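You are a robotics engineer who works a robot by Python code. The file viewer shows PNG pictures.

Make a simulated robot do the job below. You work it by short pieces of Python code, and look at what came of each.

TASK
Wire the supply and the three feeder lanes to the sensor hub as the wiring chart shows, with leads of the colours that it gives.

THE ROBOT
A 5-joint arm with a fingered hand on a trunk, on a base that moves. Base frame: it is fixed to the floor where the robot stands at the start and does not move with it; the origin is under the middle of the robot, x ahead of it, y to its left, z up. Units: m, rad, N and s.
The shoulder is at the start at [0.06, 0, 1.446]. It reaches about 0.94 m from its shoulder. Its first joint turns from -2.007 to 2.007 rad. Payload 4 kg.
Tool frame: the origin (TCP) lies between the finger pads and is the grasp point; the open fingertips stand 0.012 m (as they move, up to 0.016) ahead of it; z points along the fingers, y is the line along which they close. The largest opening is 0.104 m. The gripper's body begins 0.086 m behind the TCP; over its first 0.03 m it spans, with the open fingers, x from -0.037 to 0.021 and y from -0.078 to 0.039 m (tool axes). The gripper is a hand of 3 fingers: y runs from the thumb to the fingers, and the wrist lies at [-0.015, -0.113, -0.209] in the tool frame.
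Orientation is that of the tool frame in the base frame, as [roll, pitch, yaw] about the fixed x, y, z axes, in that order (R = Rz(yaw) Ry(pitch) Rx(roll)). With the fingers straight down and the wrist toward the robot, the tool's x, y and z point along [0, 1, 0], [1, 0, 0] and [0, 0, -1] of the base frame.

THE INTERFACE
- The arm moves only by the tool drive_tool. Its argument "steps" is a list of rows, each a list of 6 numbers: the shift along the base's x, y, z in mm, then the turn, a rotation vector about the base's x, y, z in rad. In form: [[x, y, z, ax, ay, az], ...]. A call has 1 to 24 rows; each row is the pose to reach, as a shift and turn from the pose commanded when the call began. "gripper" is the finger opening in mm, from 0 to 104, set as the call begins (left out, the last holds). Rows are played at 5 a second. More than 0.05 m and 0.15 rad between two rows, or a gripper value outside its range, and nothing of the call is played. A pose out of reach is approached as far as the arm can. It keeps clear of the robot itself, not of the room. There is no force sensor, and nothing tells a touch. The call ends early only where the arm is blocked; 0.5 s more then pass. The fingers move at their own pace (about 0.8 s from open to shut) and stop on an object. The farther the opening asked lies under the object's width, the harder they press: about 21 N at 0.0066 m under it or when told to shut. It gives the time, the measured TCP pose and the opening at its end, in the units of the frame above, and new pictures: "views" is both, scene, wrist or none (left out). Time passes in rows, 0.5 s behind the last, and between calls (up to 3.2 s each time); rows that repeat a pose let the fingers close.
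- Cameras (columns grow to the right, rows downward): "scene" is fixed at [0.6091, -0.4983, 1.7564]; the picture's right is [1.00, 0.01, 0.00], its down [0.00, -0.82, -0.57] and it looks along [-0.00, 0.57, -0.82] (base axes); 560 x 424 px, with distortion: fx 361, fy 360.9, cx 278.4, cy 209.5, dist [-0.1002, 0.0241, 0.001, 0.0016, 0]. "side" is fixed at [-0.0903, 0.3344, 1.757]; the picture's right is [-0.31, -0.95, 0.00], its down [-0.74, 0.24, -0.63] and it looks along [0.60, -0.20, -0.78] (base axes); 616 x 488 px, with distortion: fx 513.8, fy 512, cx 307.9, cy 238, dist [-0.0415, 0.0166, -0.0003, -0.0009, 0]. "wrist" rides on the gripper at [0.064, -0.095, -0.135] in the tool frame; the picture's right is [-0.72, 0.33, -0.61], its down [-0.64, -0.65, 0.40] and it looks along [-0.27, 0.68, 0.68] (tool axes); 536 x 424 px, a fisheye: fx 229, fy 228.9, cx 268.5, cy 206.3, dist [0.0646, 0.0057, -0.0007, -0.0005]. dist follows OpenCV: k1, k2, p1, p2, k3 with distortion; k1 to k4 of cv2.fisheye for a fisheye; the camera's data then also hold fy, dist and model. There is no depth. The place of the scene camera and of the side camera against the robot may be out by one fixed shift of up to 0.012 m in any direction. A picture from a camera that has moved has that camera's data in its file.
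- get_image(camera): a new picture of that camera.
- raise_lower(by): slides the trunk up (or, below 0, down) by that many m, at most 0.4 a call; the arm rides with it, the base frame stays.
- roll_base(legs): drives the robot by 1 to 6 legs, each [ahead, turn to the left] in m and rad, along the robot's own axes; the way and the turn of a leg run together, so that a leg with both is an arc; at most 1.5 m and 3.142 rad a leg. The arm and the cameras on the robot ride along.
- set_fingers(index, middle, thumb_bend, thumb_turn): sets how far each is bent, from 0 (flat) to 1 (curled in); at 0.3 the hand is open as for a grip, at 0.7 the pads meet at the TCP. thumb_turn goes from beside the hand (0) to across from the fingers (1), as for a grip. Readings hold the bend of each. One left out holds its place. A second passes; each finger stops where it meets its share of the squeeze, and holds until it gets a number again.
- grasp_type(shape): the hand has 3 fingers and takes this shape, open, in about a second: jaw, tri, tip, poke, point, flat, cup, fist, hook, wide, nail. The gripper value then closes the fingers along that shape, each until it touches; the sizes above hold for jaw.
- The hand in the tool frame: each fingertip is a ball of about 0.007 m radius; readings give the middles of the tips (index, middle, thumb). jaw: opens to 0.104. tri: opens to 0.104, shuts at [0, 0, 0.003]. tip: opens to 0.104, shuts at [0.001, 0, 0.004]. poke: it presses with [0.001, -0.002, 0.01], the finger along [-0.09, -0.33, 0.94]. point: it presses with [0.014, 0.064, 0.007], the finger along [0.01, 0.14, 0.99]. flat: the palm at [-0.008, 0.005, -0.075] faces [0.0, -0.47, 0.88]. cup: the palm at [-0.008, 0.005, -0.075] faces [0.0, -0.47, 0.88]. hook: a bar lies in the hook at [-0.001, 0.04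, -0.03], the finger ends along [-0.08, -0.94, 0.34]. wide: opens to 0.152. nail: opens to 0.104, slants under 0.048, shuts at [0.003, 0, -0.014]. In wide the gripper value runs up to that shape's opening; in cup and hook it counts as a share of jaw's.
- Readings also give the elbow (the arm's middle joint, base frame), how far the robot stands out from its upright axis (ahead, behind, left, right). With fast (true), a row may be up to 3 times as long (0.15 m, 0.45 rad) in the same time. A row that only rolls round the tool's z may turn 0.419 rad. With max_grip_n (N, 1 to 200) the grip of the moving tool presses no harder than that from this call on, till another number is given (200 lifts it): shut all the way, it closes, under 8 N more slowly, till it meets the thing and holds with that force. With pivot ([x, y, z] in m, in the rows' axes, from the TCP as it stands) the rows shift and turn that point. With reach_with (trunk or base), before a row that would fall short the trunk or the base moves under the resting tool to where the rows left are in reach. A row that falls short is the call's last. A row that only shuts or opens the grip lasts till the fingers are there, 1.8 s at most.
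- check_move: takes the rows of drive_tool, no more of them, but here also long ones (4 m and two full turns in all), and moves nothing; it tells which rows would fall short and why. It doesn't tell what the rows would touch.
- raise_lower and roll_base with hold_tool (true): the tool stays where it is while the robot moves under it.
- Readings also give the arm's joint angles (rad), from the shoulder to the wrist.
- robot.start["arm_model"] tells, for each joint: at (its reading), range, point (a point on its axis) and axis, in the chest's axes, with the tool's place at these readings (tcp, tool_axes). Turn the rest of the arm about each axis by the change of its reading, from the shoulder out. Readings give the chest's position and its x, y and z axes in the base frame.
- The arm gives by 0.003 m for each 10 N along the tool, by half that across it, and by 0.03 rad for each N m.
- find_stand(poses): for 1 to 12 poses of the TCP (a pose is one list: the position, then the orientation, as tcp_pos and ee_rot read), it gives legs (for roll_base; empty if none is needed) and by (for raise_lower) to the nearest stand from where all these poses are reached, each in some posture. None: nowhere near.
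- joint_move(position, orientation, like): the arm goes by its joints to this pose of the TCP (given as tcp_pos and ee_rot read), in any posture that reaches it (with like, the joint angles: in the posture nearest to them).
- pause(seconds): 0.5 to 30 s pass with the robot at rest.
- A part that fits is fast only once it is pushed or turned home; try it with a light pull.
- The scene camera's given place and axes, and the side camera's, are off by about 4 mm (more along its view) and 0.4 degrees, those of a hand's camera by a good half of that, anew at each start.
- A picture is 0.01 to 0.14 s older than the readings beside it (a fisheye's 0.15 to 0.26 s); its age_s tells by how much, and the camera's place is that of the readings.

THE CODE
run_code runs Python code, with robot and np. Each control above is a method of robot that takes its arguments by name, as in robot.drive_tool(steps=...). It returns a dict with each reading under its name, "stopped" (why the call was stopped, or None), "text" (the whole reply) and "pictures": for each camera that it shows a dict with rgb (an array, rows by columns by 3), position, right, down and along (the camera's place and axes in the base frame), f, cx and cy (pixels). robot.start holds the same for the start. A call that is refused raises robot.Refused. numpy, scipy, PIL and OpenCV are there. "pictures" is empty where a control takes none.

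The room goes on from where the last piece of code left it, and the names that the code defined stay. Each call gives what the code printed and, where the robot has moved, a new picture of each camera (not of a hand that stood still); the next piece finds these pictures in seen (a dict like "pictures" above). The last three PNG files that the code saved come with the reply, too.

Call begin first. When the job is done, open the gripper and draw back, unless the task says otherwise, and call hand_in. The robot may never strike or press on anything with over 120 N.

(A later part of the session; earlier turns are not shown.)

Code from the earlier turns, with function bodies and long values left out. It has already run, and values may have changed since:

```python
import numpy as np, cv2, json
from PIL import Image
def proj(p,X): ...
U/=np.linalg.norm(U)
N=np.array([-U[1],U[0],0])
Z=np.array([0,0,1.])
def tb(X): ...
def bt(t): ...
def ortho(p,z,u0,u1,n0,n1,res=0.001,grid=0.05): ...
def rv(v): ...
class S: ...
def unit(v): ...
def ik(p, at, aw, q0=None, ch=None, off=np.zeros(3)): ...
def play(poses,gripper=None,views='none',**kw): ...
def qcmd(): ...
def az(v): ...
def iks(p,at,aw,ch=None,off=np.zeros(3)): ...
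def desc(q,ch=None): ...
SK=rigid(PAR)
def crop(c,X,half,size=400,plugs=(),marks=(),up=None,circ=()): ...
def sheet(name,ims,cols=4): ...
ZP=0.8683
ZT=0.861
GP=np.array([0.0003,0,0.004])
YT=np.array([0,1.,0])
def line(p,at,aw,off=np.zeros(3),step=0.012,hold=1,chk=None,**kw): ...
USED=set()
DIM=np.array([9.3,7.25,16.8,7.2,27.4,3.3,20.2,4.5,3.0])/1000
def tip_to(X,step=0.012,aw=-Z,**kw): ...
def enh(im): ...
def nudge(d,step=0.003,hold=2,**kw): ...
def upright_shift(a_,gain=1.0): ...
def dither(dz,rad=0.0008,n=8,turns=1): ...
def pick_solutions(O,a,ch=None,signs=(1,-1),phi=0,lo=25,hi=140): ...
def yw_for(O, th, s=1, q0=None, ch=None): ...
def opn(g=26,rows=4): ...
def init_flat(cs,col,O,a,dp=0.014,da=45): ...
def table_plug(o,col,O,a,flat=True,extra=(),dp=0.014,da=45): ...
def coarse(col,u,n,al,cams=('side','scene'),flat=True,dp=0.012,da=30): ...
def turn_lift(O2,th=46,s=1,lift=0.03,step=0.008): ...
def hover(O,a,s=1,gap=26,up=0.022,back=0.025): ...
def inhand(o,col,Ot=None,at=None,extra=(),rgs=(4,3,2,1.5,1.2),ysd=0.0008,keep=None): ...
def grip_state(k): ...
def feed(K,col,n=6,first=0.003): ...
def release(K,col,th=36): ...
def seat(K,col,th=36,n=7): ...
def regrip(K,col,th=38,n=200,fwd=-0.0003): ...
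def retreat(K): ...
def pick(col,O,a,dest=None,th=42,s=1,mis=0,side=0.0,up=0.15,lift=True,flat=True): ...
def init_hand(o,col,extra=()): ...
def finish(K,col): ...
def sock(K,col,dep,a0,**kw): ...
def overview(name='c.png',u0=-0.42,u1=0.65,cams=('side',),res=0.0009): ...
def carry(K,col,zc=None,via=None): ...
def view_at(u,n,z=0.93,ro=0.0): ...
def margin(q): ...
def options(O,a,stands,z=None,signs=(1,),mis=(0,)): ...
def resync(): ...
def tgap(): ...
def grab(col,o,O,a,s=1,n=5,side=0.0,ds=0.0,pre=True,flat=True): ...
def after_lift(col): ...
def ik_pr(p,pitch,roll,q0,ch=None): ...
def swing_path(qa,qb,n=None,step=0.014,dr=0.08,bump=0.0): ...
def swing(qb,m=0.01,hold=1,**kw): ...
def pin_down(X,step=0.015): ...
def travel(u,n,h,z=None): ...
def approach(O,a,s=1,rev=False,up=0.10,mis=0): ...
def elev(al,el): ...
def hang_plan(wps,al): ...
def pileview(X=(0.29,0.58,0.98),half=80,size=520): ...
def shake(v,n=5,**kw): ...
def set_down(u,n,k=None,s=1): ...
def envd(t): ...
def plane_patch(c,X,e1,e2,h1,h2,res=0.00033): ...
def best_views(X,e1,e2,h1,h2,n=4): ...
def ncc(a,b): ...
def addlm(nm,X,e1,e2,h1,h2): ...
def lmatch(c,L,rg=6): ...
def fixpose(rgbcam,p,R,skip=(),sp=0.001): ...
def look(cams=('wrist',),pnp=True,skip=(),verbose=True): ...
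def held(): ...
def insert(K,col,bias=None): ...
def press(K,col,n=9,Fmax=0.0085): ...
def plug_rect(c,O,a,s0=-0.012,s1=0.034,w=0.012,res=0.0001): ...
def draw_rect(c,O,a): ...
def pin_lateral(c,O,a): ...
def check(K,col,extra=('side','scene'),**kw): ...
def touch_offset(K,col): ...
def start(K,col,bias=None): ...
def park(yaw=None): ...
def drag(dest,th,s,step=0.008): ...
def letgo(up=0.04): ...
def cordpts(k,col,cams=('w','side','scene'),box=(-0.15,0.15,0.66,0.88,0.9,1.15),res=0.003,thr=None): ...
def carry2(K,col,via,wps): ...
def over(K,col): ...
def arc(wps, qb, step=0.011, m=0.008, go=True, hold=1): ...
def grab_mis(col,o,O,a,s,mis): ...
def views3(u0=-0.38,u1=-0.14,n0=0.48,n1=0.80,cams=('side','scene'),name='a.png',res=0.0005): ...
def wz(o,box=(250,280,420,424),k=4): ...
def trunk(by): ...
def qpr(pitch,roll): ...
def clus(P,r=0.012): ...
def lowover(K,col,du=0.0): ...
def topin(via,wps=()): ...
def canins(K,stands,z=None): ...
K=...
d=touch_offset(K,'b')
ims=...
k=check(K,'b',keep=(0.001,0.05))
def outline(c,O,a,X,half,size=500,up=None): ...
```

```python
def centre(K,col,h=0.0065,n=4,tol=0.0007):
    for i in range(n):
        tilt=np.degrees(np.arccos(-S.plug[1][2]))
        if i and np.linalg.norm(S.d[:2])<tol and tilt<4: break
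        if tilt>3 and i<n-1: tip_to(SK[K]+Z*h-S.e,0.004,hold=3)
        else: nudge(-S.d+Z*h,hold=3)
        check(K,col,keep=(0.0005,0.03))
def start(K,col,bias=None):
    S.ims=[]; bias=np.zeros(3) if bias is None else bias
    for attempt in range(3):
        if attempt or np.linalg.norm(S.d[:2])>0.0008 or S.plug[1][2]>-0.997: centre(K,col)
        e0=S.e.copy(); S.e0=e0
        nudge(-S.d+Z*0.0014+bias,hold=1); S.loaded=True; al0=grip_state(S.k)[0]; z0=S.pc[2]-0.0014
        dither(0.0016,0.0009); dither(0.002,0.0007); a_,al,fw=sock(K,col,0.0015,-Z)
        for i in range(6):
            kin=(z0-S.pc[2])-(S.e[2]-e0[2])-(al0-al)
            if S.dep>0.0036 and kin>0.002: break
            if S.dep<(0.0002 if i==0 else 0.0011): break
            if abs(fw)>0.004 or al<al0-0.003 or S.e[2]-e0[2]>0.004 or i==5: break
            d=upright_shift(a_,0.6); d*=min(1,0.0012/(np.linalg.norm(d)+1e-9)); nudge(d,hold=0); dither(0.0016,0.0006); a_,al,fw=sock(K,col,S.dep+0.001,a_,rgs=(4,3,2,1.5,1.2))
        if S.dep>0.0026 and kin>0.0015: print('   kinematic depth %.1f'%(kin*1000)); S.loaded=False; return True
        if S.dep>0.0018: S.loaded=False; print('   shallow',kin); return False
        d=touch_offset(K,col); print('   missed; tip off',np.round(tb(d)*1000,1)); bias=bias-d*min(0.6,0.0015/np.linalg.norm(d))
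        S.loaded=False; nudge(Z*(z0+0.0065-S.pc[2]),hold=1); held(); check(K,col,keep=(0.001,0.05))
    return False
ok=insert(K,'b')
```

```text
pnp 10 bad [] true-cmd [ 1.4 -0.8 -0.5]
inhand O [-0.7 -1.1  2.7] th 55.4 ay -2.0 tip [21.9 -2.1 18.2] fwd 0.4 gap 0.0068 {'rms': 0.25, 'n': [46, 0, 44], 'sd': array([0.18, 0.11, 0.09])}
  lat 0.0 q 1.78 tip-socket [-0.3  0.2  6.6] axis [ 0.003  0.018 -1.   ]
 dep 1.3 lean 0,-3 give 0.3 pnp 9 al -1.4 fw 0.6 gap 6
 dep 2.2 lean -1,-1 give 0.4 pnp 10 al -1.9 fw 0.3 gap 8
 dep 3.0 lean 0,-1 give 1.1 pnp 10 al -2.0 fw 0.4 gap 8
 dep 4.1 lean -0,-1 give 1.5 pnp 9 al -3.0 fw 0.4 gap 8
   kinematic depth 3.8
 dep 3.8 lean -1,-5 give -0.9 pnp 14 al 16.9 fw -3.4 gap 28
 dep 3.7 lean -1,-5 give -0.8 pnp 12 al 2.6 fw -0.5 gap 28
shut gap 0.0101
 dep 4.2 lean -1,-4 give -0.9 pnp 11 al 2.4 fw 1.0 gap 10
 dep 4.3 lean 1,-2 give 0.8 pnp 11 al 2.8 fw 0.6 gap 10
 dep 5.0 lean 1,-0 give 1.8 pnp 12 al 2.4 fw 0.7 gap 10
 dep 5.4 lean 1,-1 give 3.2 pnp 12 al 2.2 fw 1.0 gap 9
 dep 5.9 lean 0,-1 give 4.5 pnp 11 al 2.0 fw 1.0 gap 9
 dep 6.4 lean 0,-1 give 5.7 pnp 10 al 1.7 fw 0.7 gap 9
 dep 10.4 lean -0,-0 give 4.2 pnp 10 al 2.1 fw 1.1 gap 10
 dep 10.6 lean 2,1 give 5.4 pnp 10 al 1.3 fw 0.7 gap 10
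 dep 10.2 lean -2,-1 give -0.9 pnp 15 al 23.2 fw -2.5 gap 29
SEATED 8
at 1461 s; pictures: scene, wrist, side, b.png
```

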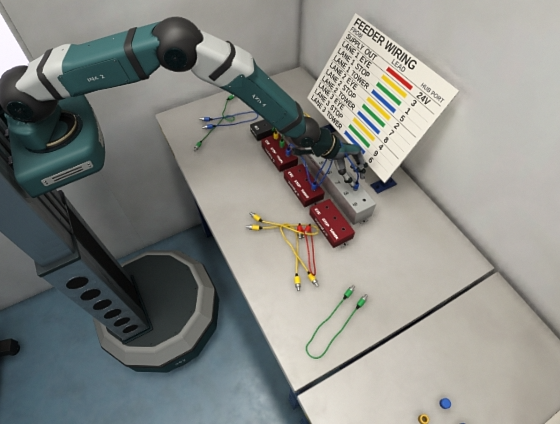

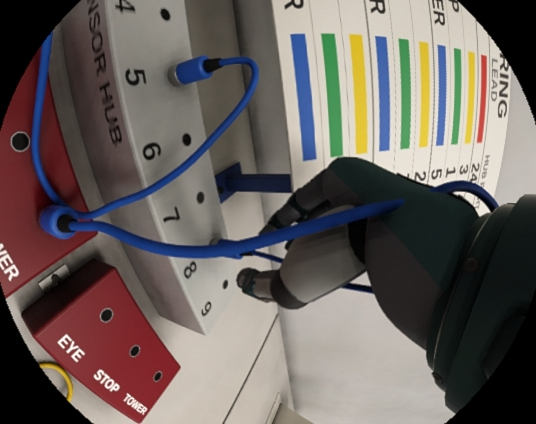

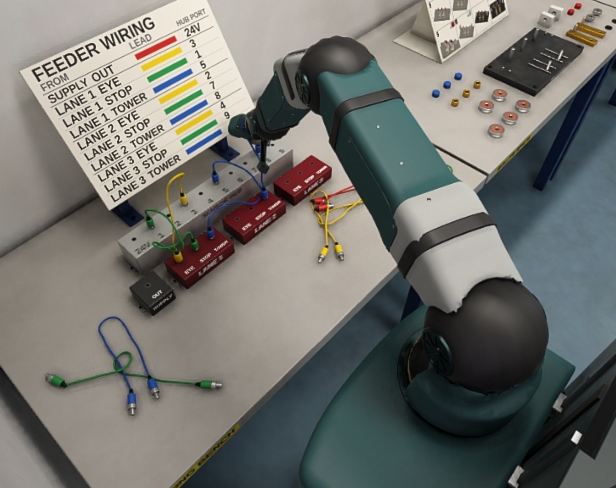

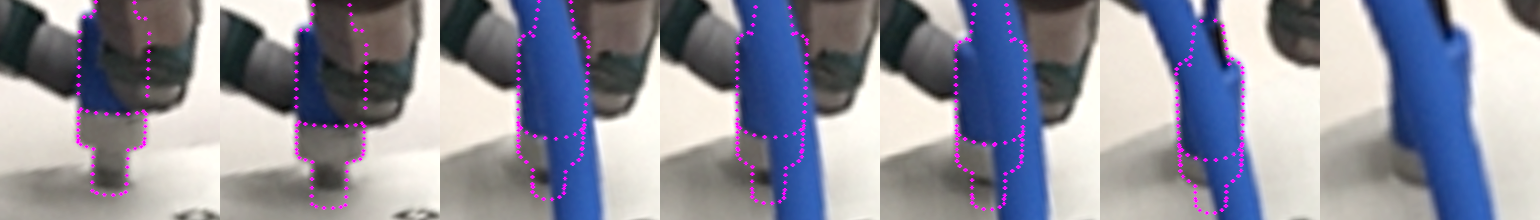

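```python
USED.add(K); zh=unit(np.r_[S.Rc[:2,2],0])
nudge(Z*0.008-zh*0.022,step=0.008,hold=0); nudge(-N*0.05,step=0.008,hold=1)
ims=[pileview((0.24,0.74,1.0),55,500)[1]]
nudge(-N*0.05+U*0.005,step=0.008,hold=1); ims.append(pileview((0.24,0.74,1.0),55,500)[1])
sheet('a.png',ims,2)
```

```text
at 1466 s; pictures: scene, wrist, side, a.png
```

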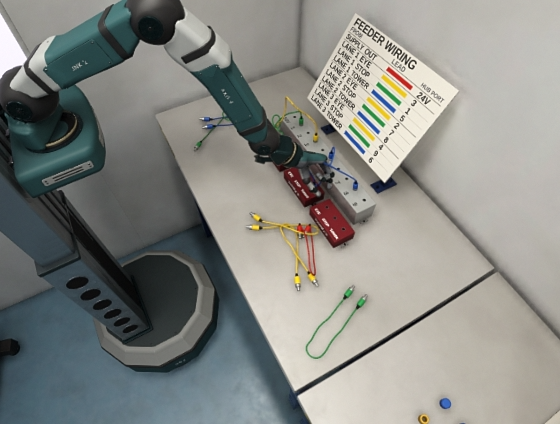

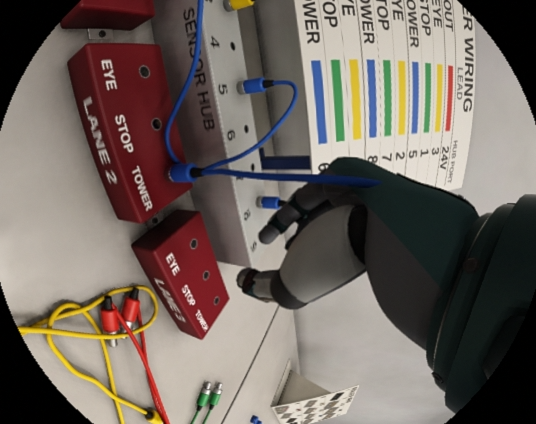

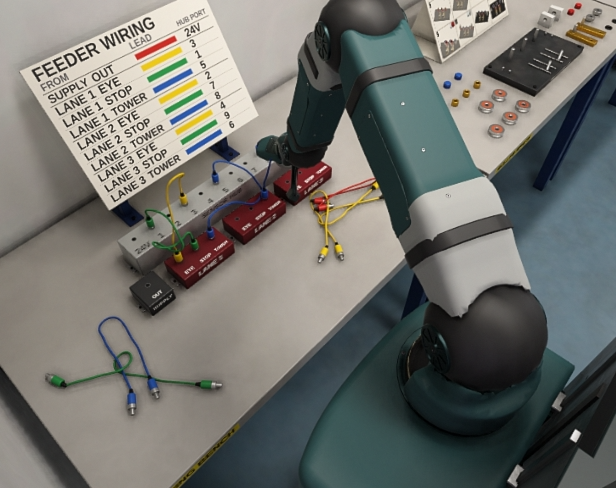

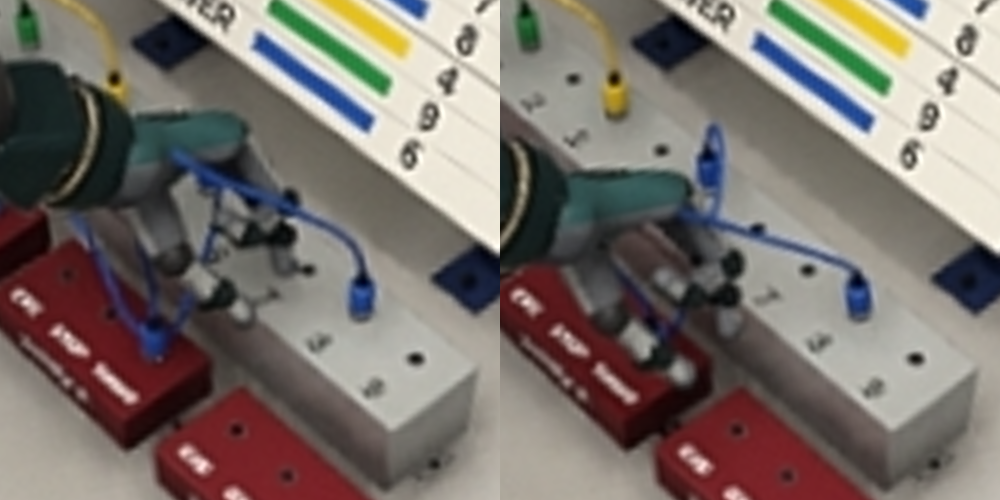

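```python
k=look(('wrist','side','scene'),verbose=False); X=k['p']+k['R']@np.array([0,0.01,-0.09])
ims=[enh(crop(k['scene'],X,40,500,up=Z)),enh(crop(k['side'],X,50,500,up=Z)),enh(cv2.resize(k['w']['rgb'][110:280,290:460],(500,500),interpolation=cv2.INTER_CUBIC))]
nudge(N*0.025,step=0.006,hold=3)
k=look(('wrist','side','scene'),verbose=False); X=k['p']+k['R']@np.array([0,0.01,-0.09])
ims+=[enh(crop(k['scene'],X,40,500,up=Z)),enh(crop(k['side'],X,50,500,up=Z)),enh(cv2.resize(k['w']['rgb'][110:280,290:460],(500,500),interpolation=cv2.INTER_CUBIC))]
sheet('a.png',ims,3); print(tb(S.pc),tb(X),np.round(tb(S.Rc.T),2))
```

```text
[0.2533 0.7173 0.9788] [0.2008 0.7131 1.0509] [[-0.79 -0.19 -0.59]
 [-0.23  0.97 -0.  ]
 [ 0.57  0.14 -0.81]]
at 1468 s; pictures: scene, wrist, side, a.png
```

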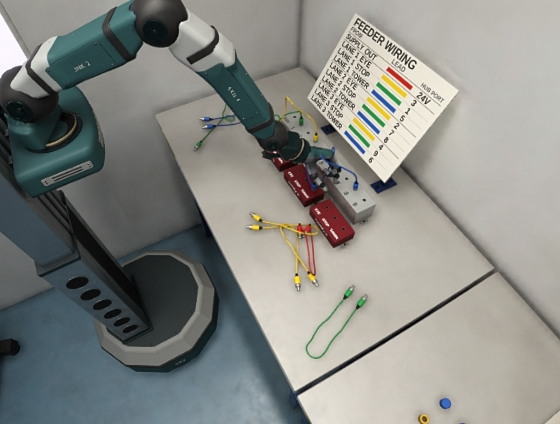

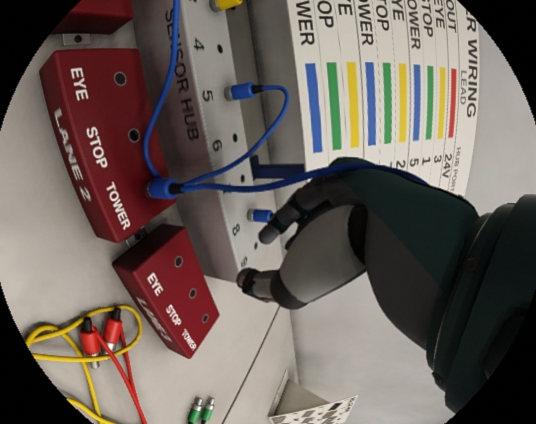

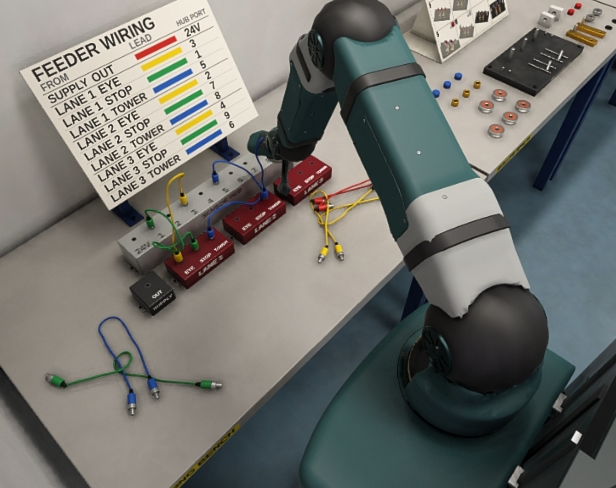

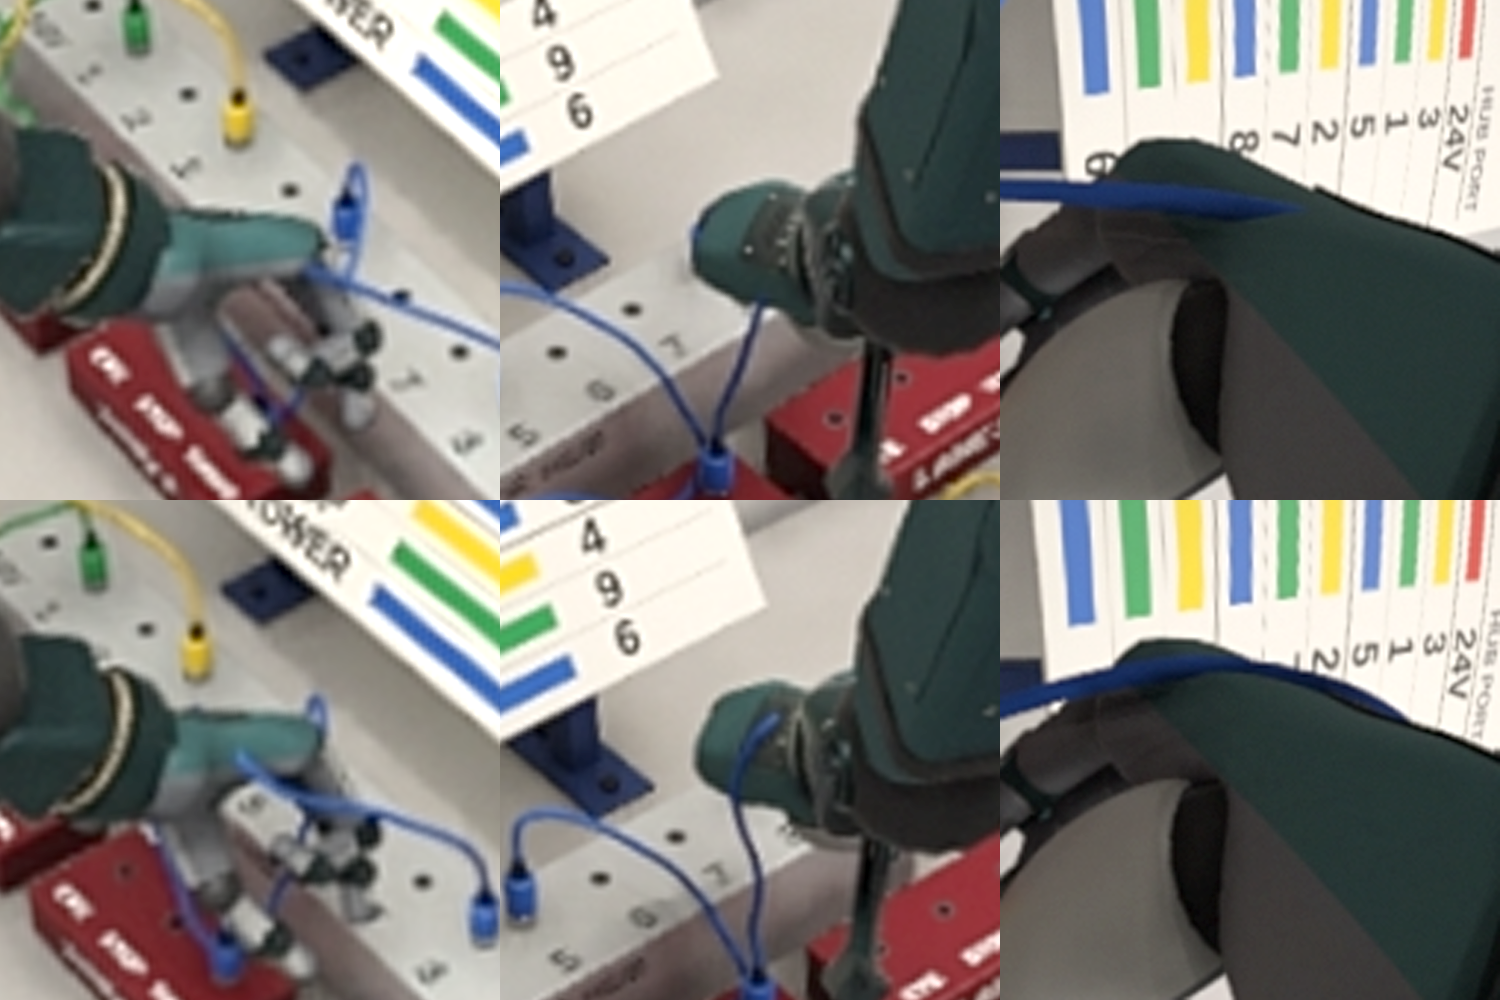

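```python
def three(X=None):
    k=look(('wrist','side','scene'),verbose=False); X=k['p']+k['R']@np.array([0,0.01,-0.07]) if X is None else bt(X)
    return [enh(crop(k['scene'],X,45,420,up=Z)),enh(crop(k['side'],X,60,420,up=Z)),cv2.resize(k['w']['rgb'][60:360,170:470],(420,420),interpolation=cv2.INTER_CUBIC)]
nudge(-Z*0.03+U*0.015-N*0.012,step=0.006,hold=1); nudge(U*0.02-N*0.03,step=0.006,hold=2); ims=three()
nudge(U*0.012-N*0.022,step=0.006,hold=2); ims+=three()
sheet('a.png',ims,3); print(tb(S.pc))
```

```text
[0.3003 0.6533 0.9488]
at 1474 s; pictures: scene, wrist, side, a.png
```

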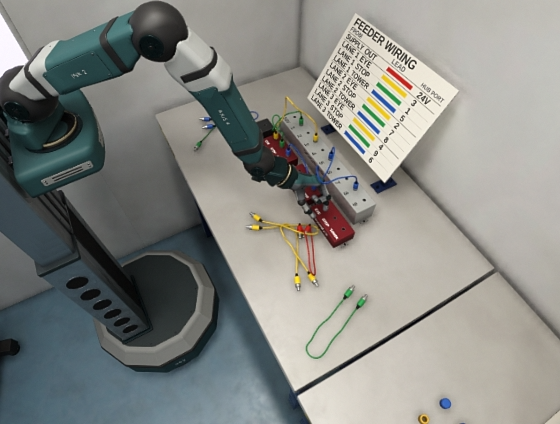

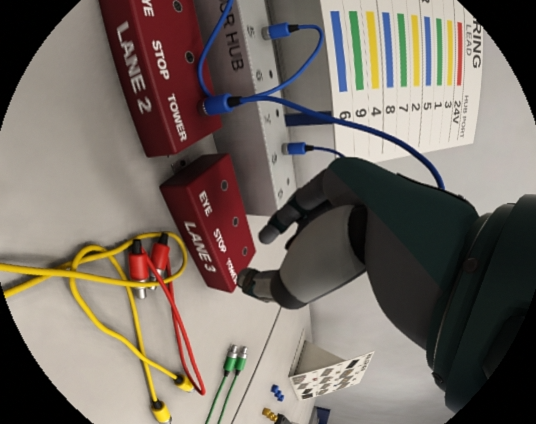

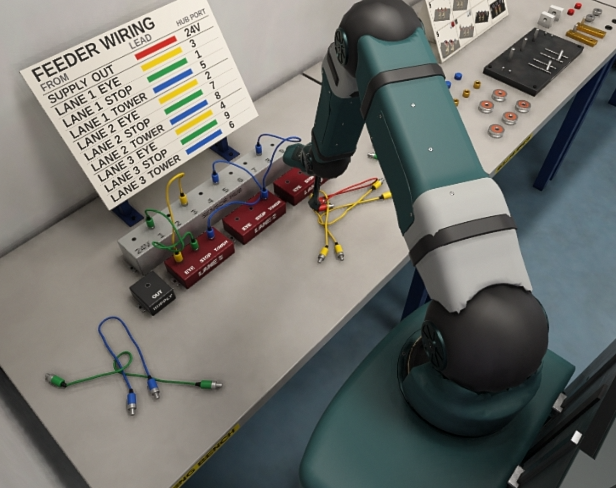

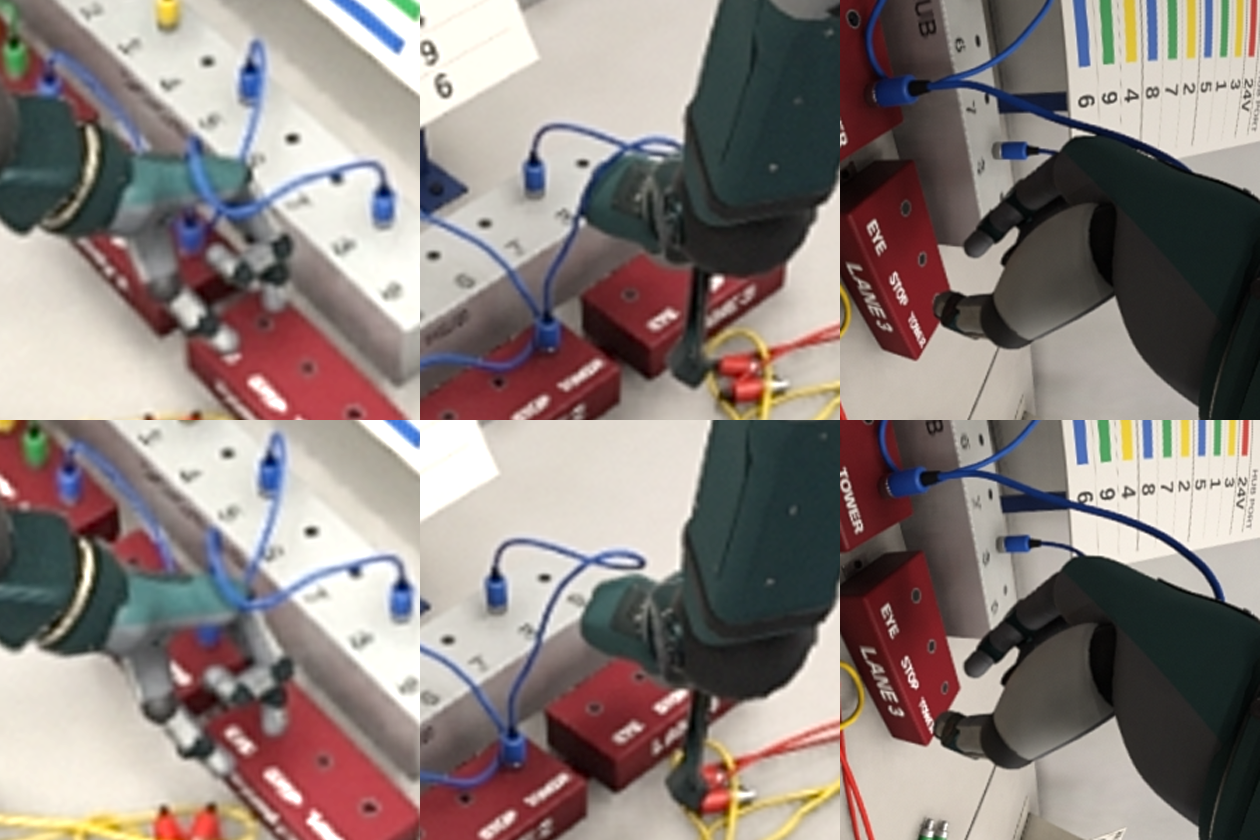

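```python
S.K=None
nudge(-N*0.06+U*0.02,step=0.012,hold=0)
q=min([q for q in iks(bt([0.33,0.60,0.93]),np.array([0,0,1.]),-Z)],key=lambda q:abs(q[4])); print(desc(q))
q2,e=ik(bt([0.33,0.56,0.95]),np.array([0,0,1.]),-Z,q)
swing(q2,step=0.015); o=look()
Image.fromarray(ortho(o['w'],ZT+0.004,0.14,0.49,0.45,0.68,0.0003)).save('a.png')
```

```text
q=[ 0.71  1.08  1.65 -0.23  0.  ] psi=51 zaz=56 yaz=51 clr=(0.0512, 'lanes', 2)
pnp 15 bad [] true-cmd [ 1.4 -1.1 -0.5]
at 1479 s; pictures: scene, wrist, side, a.png
```

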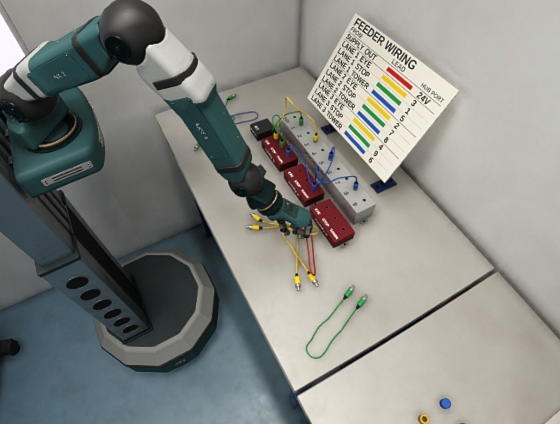

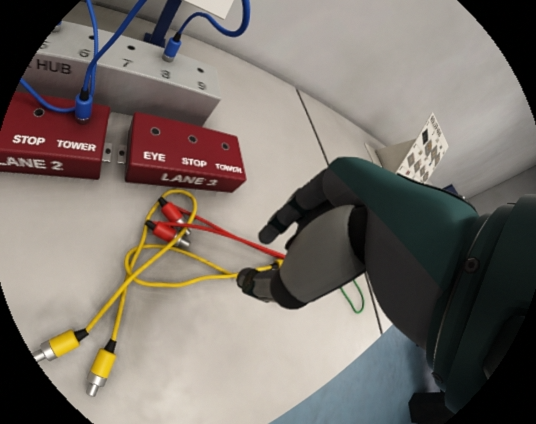

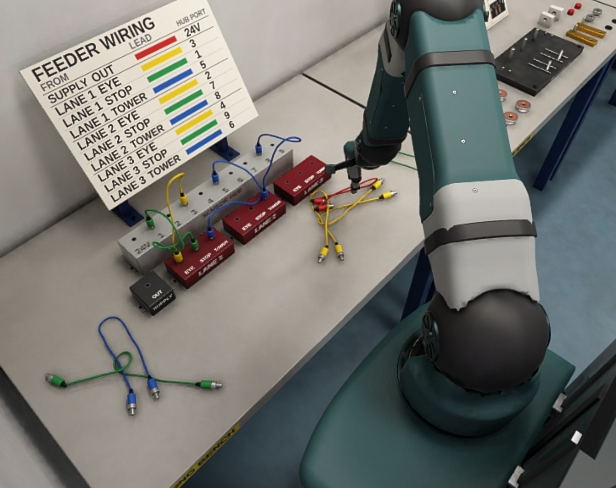

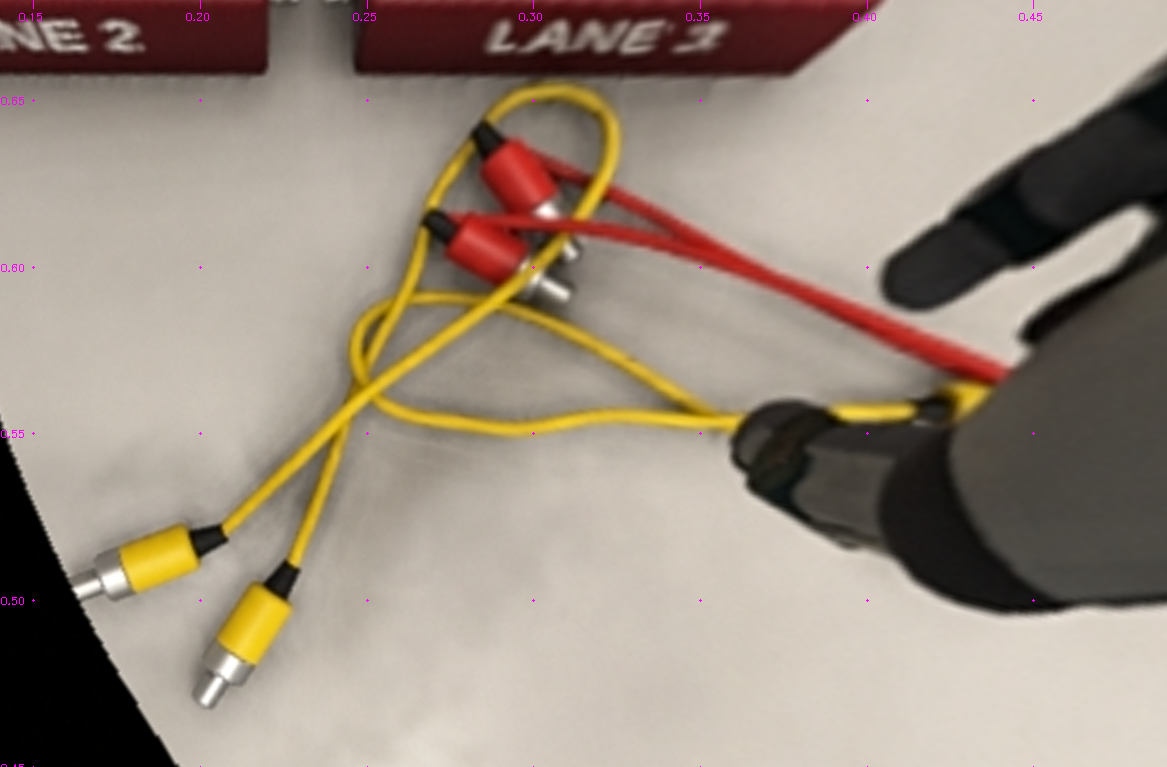

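```python
line(S.pc+Z*0.08-N*0.02,S.Rc.T@-Z,-Z,step=0.02,hold=0)
park(0.6); park(0.1); overview()
O,a=coarse('b',-0.253,0.532,258)
Og,ag=coarse('g',-0.368,0.675,100)
for m in (0,-10,-20):
    for s,th,q,yw in pick_solutions(O,rv(Z*np.radians(m))@a,lo=30,hi=150): print(m,s,round(th),'%.2f'%margin(q),desc(q))
for m in (-25,-30,-35):
    for s,th,q,yw in pick_solutions(Og,rv(Z*np.radians(m))@ag,lo=30,hi=150): print('g',m,s,round(th),'%.2f'%margin(q),desc(q))
```

```text
coarse [-0.2499  0.5392  0.8683] az 252 a_z -0.00 score 18.4 {'rms': 0.27, 'n': [69, 70], 'sd': array([0.19, 0.12, 0.23])}
coarse [-0.3654  0.6729  0.8683] az 106 a_z 0.00 score 16.3 {'rms': 0.24, 'n': [76, 80], 'sd': array([0.18, 0.18, 0.2 ])}
0 1 133 0.47 q=[-0.49  1.26  2.09 -1.16 -1.  ] psi=119 zaz=72 yaz=162 clr=(0.0135, 'table', 2)
-10 1 120 0.49 q=[-0.47  1.17  2.08 -0.91 -0.76] psi=118 zaz=62 yaz=152 clr=(0.0165, 'table', 2)
-10 -1 55 0.29 q=[-0.4   1.66  0.62  1.72  2.28] psi=114 zaz=-118 yaz=-28 clr=(0.0154, 'table', 2)
-20 1 110 0.51 q=[-0.45  1.14  2.05 -0.77 -0.54] psi=117 zaz=52 yaz=142 clr=(0.018, 'table', 2)
-20 -1 68 0.44 q=[-0.42  1.48  0.95  1.45  2.56] psi=116 zaz=-128 yaz=-38 clr=(0.0178, 'table', 2)
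g -25 -1 34 1.01 q=[-0.55  1.4   1.56 -0.92 -1.18] psi=123 zaz=81 yaz=171 clr=(0.0096, 'table', 14)
g -30 -1 45 1.02 q=[-0.54  1.34  1.55 -0.71 -1.03] psi=123 zaz=76 yaz=166 clr=(0.0131, 'table', 2)
g -35 -1 53 1.05 q=[-0.53  1.31  1.52 -0.56 -0.89] psi=122 zaz=71 yaz=161 clr=(0.0151, 'table', 2)
at 1485 s; pictures: scene, wrist, side, c.png
```

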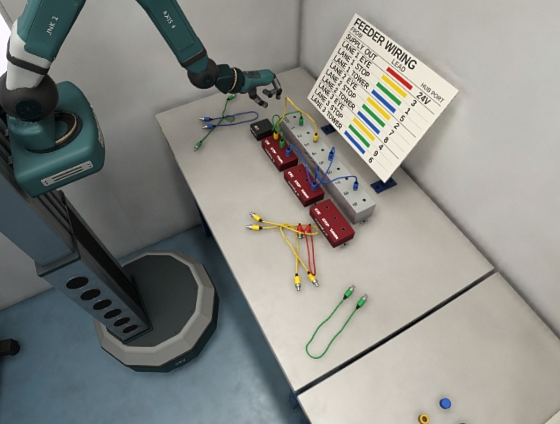

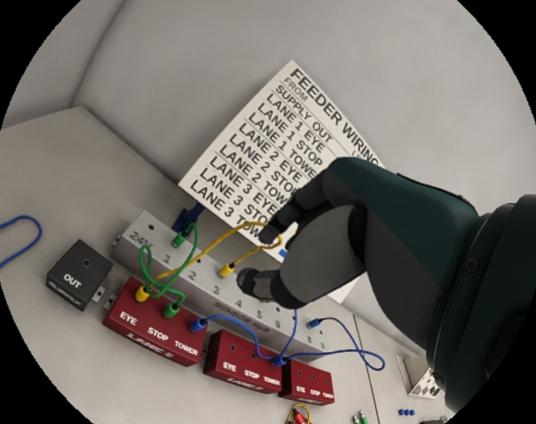

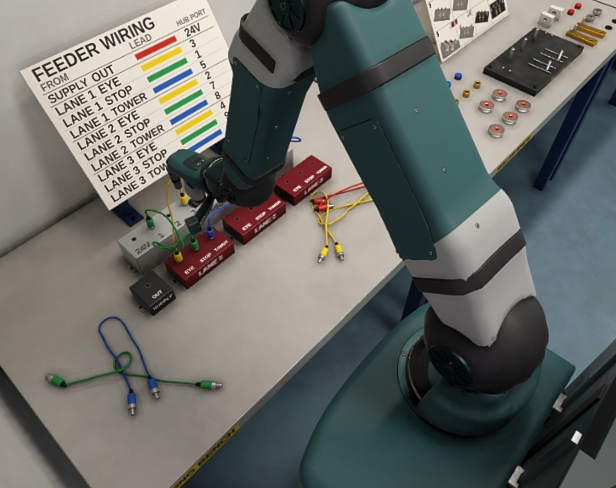

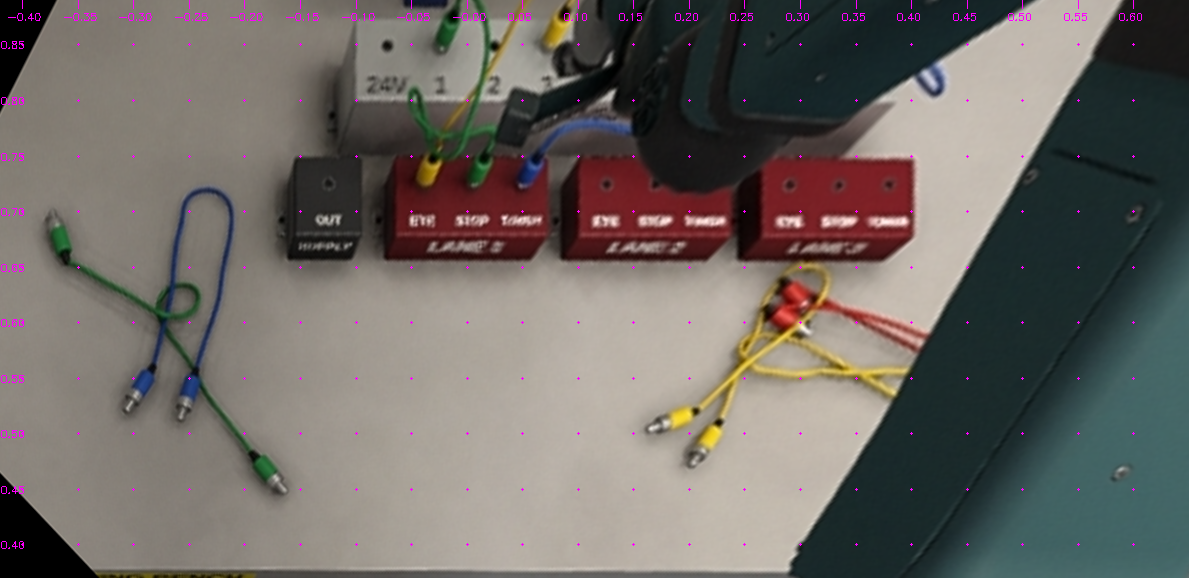

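```python
ok=pick('b',O,a,mis=-15,lift=False,up=0.09); print(ok,tgap())
if ok:
    G=S.G.copy(); yw=unit(np.r_[S.Rc[:2,1],0])
    line(G+Z*0.008,YT,yw,GP,0.005,hold=0); line(G+Z*0.025,YT,yw,GP,0.008,hold=1); held()
    k=look(pnp=False); S.ims.append(crop(k['w'],k['p'],70,300)); sheet('a.png',S.ims,4)
```

```text
sol 114 q=[-0.46  1.15  2.06 -0.83 -0.65] psi=118 zaz=57 yaz=147 clr=(0.0174, 'table', 2)
pnp 2 bad [] true-cmd [-1.2 -1.1 -0.9]
plug [-0.2505  0.5391  0.8683] az 251.1 a_z -0.002 score 12.9 {'rms': 0.22, 'n': [65], 'sd': array([0.15, 0.11, 0.1 ])}
shut gap 0.0074
True 0.009699999999999999
at 1500 s; pictures: scene, wrist, side, a.png
```

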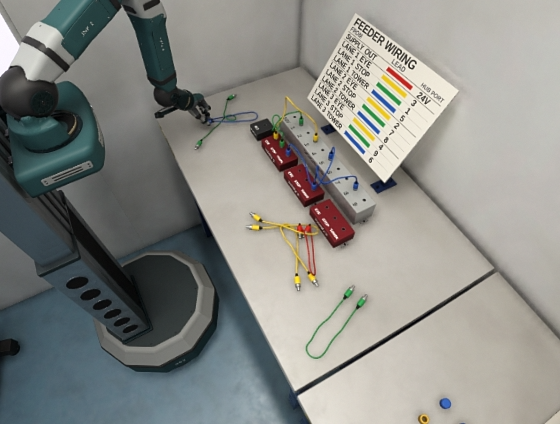

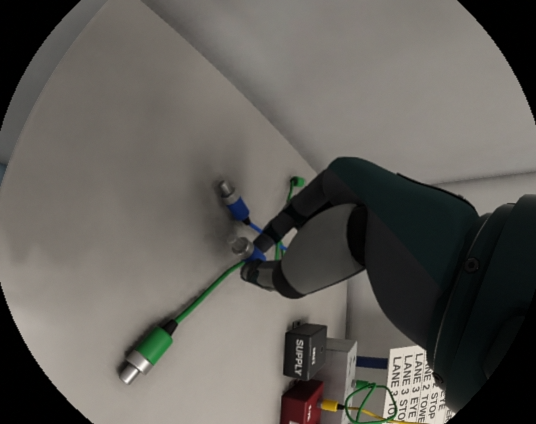

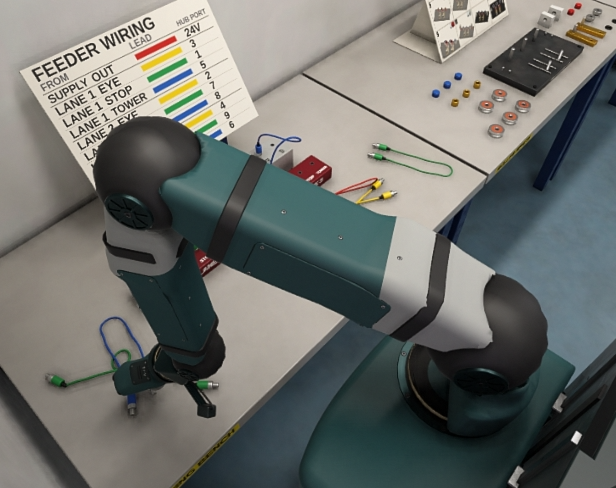

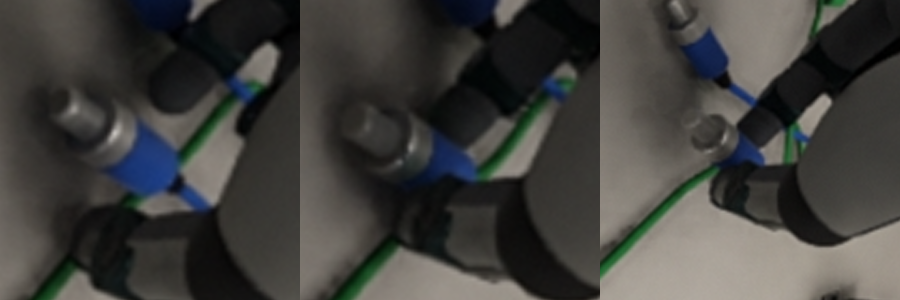

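```python
G=bt([-0.16,0.565,ZP+0.0008]); yw,a2,q=yw_for(G,114,1); print(az(a2),desc(q))
line(G+Z*0.025,YT,yw,GP,0.01,hold=0); line(G,YT,yw,GP,0.005,hold=1); S.G=G; letgo(0.06)
park(0.0); overview()
Og,ag=coarse('g',-0.365,0.673,106)
```

```text
-135.19503213787135 q=[-0.26  1.14  2.1  -0.85 -0.64] psi=106 zaz=45 yaz=135 clr=(0.0183, 'table', 2)
coarse [-0.3654  0.673   0.8682] az 106 a_z -0.00 score 16.5 {'rms': 0.21, 'n': [76, 78], 'sd': array([0.18, 0.17, 0.2 ])}
at 1510 s; pictures: scene, wrist, side, c.png
```

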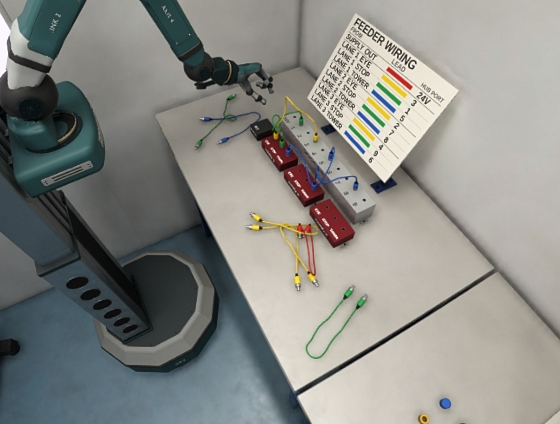

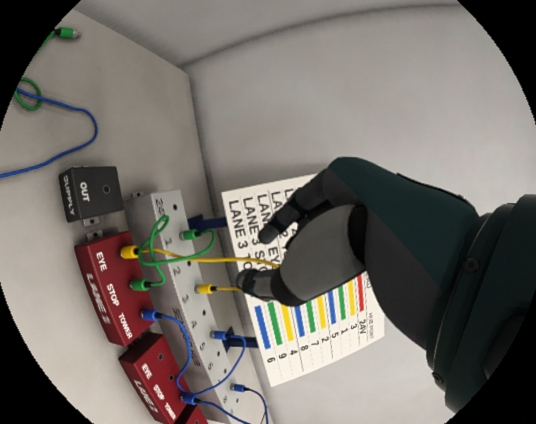

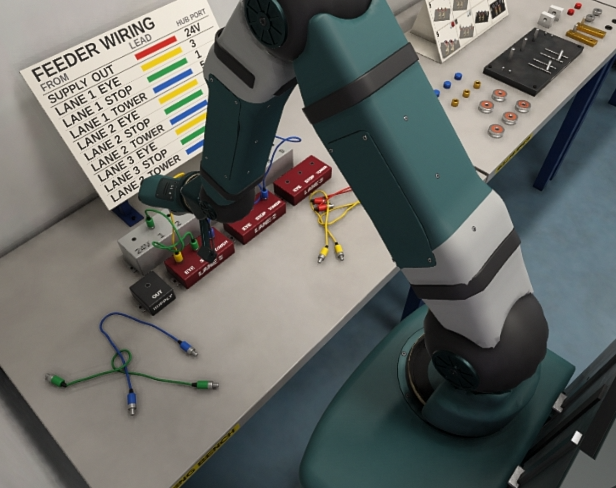

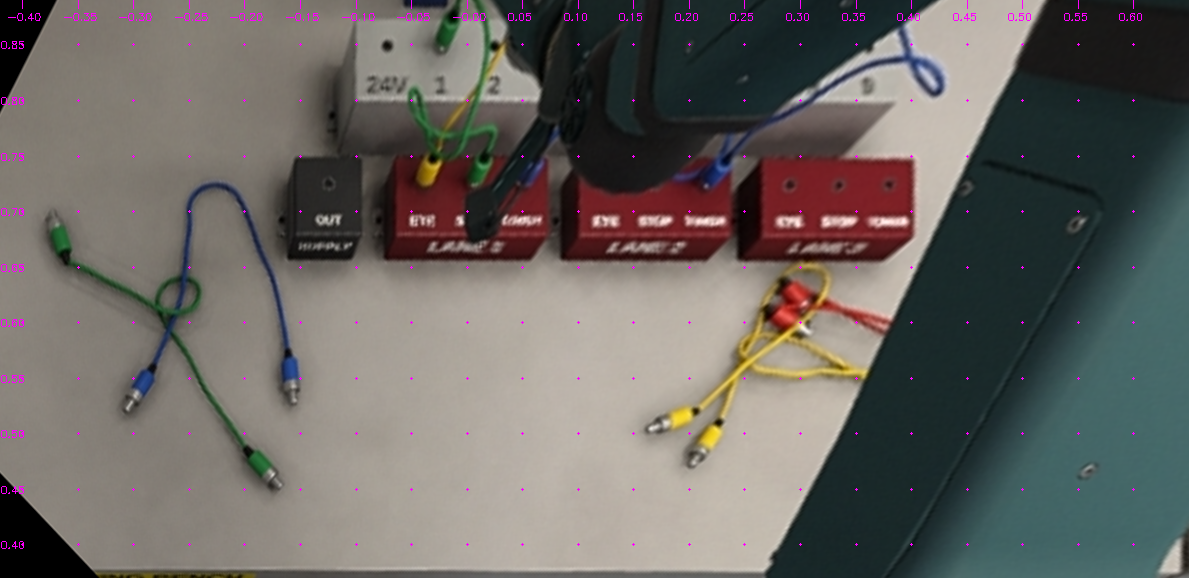

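```python
ok=pick('g',Og,ag,s=-1,mis=-28,lift=False,up=0.10); print(ok,tgap())
if ok:
    turn_lift(bt([-0.35,0.675,0]),100,-1,lift=0.025); held(); after_lift('g'); sheet('a.png',S.ims,5); print(desc(qcmd()))
```

```text
sol 41 q=[-0.55  1.35  1.57 -0.79 -1.08] psi=123 zaz=78 yaz=168 clr=(0.0119, 'table', 2)
plug [-0.3658  0.6727  0.8682] az 106.9 a_z -0.001 score 9.9 {'rms': 0.17, 'n': [60], 'sd': array([0.25, 0.31, 0.1 ])}
shut gap 0.0075
True 0.009899999999999997
lifted gap 0.0074 theta 100
pnp 2 bad ['fS'] true-cmd [-0.5  0.2 -0.7]
inhand O [0.8 0.6 3.4] th -88.8 ay 3.9 tip [-26.5   2.5   3.9] fwd 0.1 gap 0.0074 {'rms': 0.23, 'n': [24, 0, 57], 'sd': array([0.36, 0.23, 0.55])}
q=[-0.44  1.2   1.5  -0.23  0.29] psi=117 zaz=-166 yaz=104 clr=(0.0448, 'table', 2)
at 1535 s; pictures: scene, wrist, side, a.png
```

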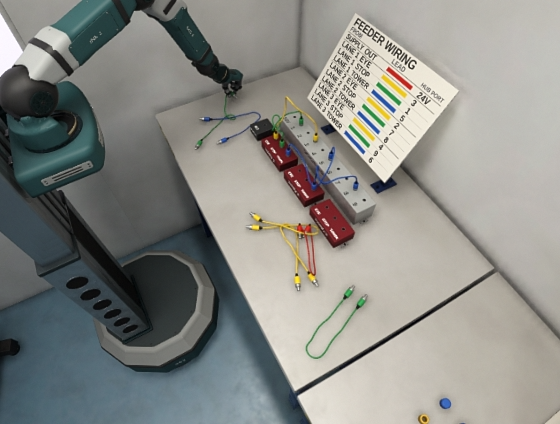

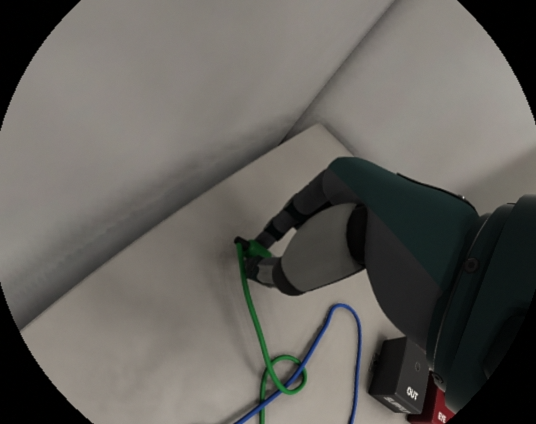

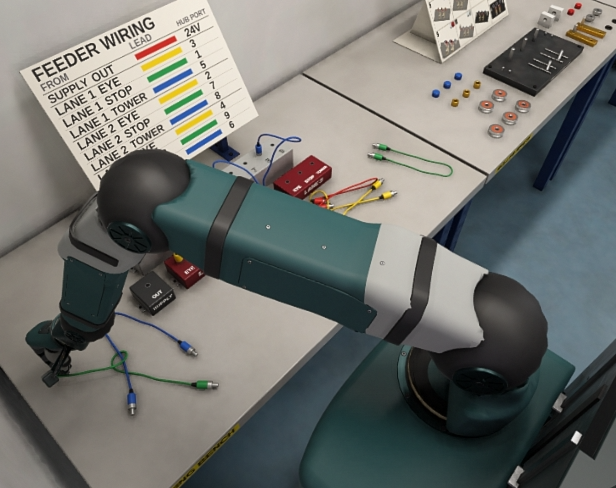

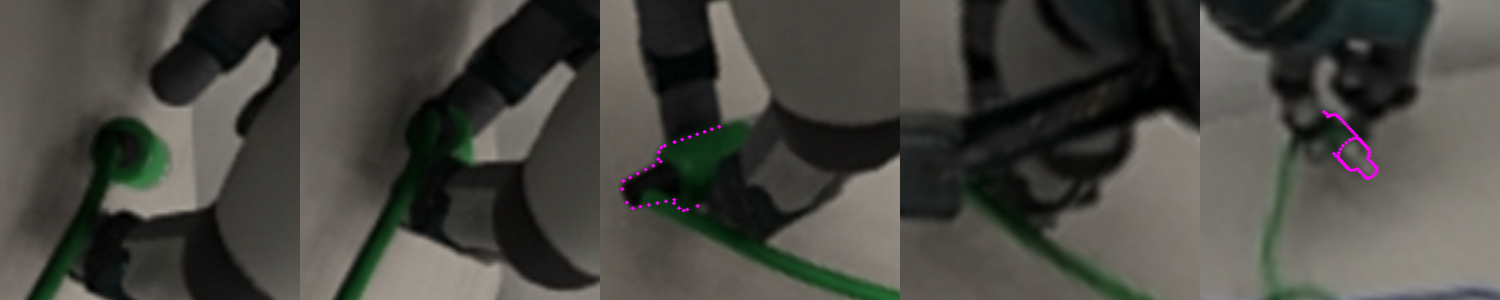

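```python
play([(S.pc,S.Rc)]*2,gripper=0,max_grip_n=10); held()
arc([(-0.335,0.63,0.97,0.15),(-0.28,0.585,1.04,0.6),(-0.19,0.585,1.08,1)],qpr(2.05,-0.8),step=0.008,m=0.03); held()
Image.fromarray(np.hstack(pileview((-0.24,0.60,0.95),85,600))).save('a.png'); print(desc(qcmd()))
```

```text
arc 37 (0.0516, 'table', 2) margin 0.14
q=[-0.32  0.63  2.43 -1.01 -0.8 ] psi=110 zaz=70 yaz=146 clr=(0.1992, 'wall', 9)
at 1544 s; pictures: scene, wrist, side, a.png
```

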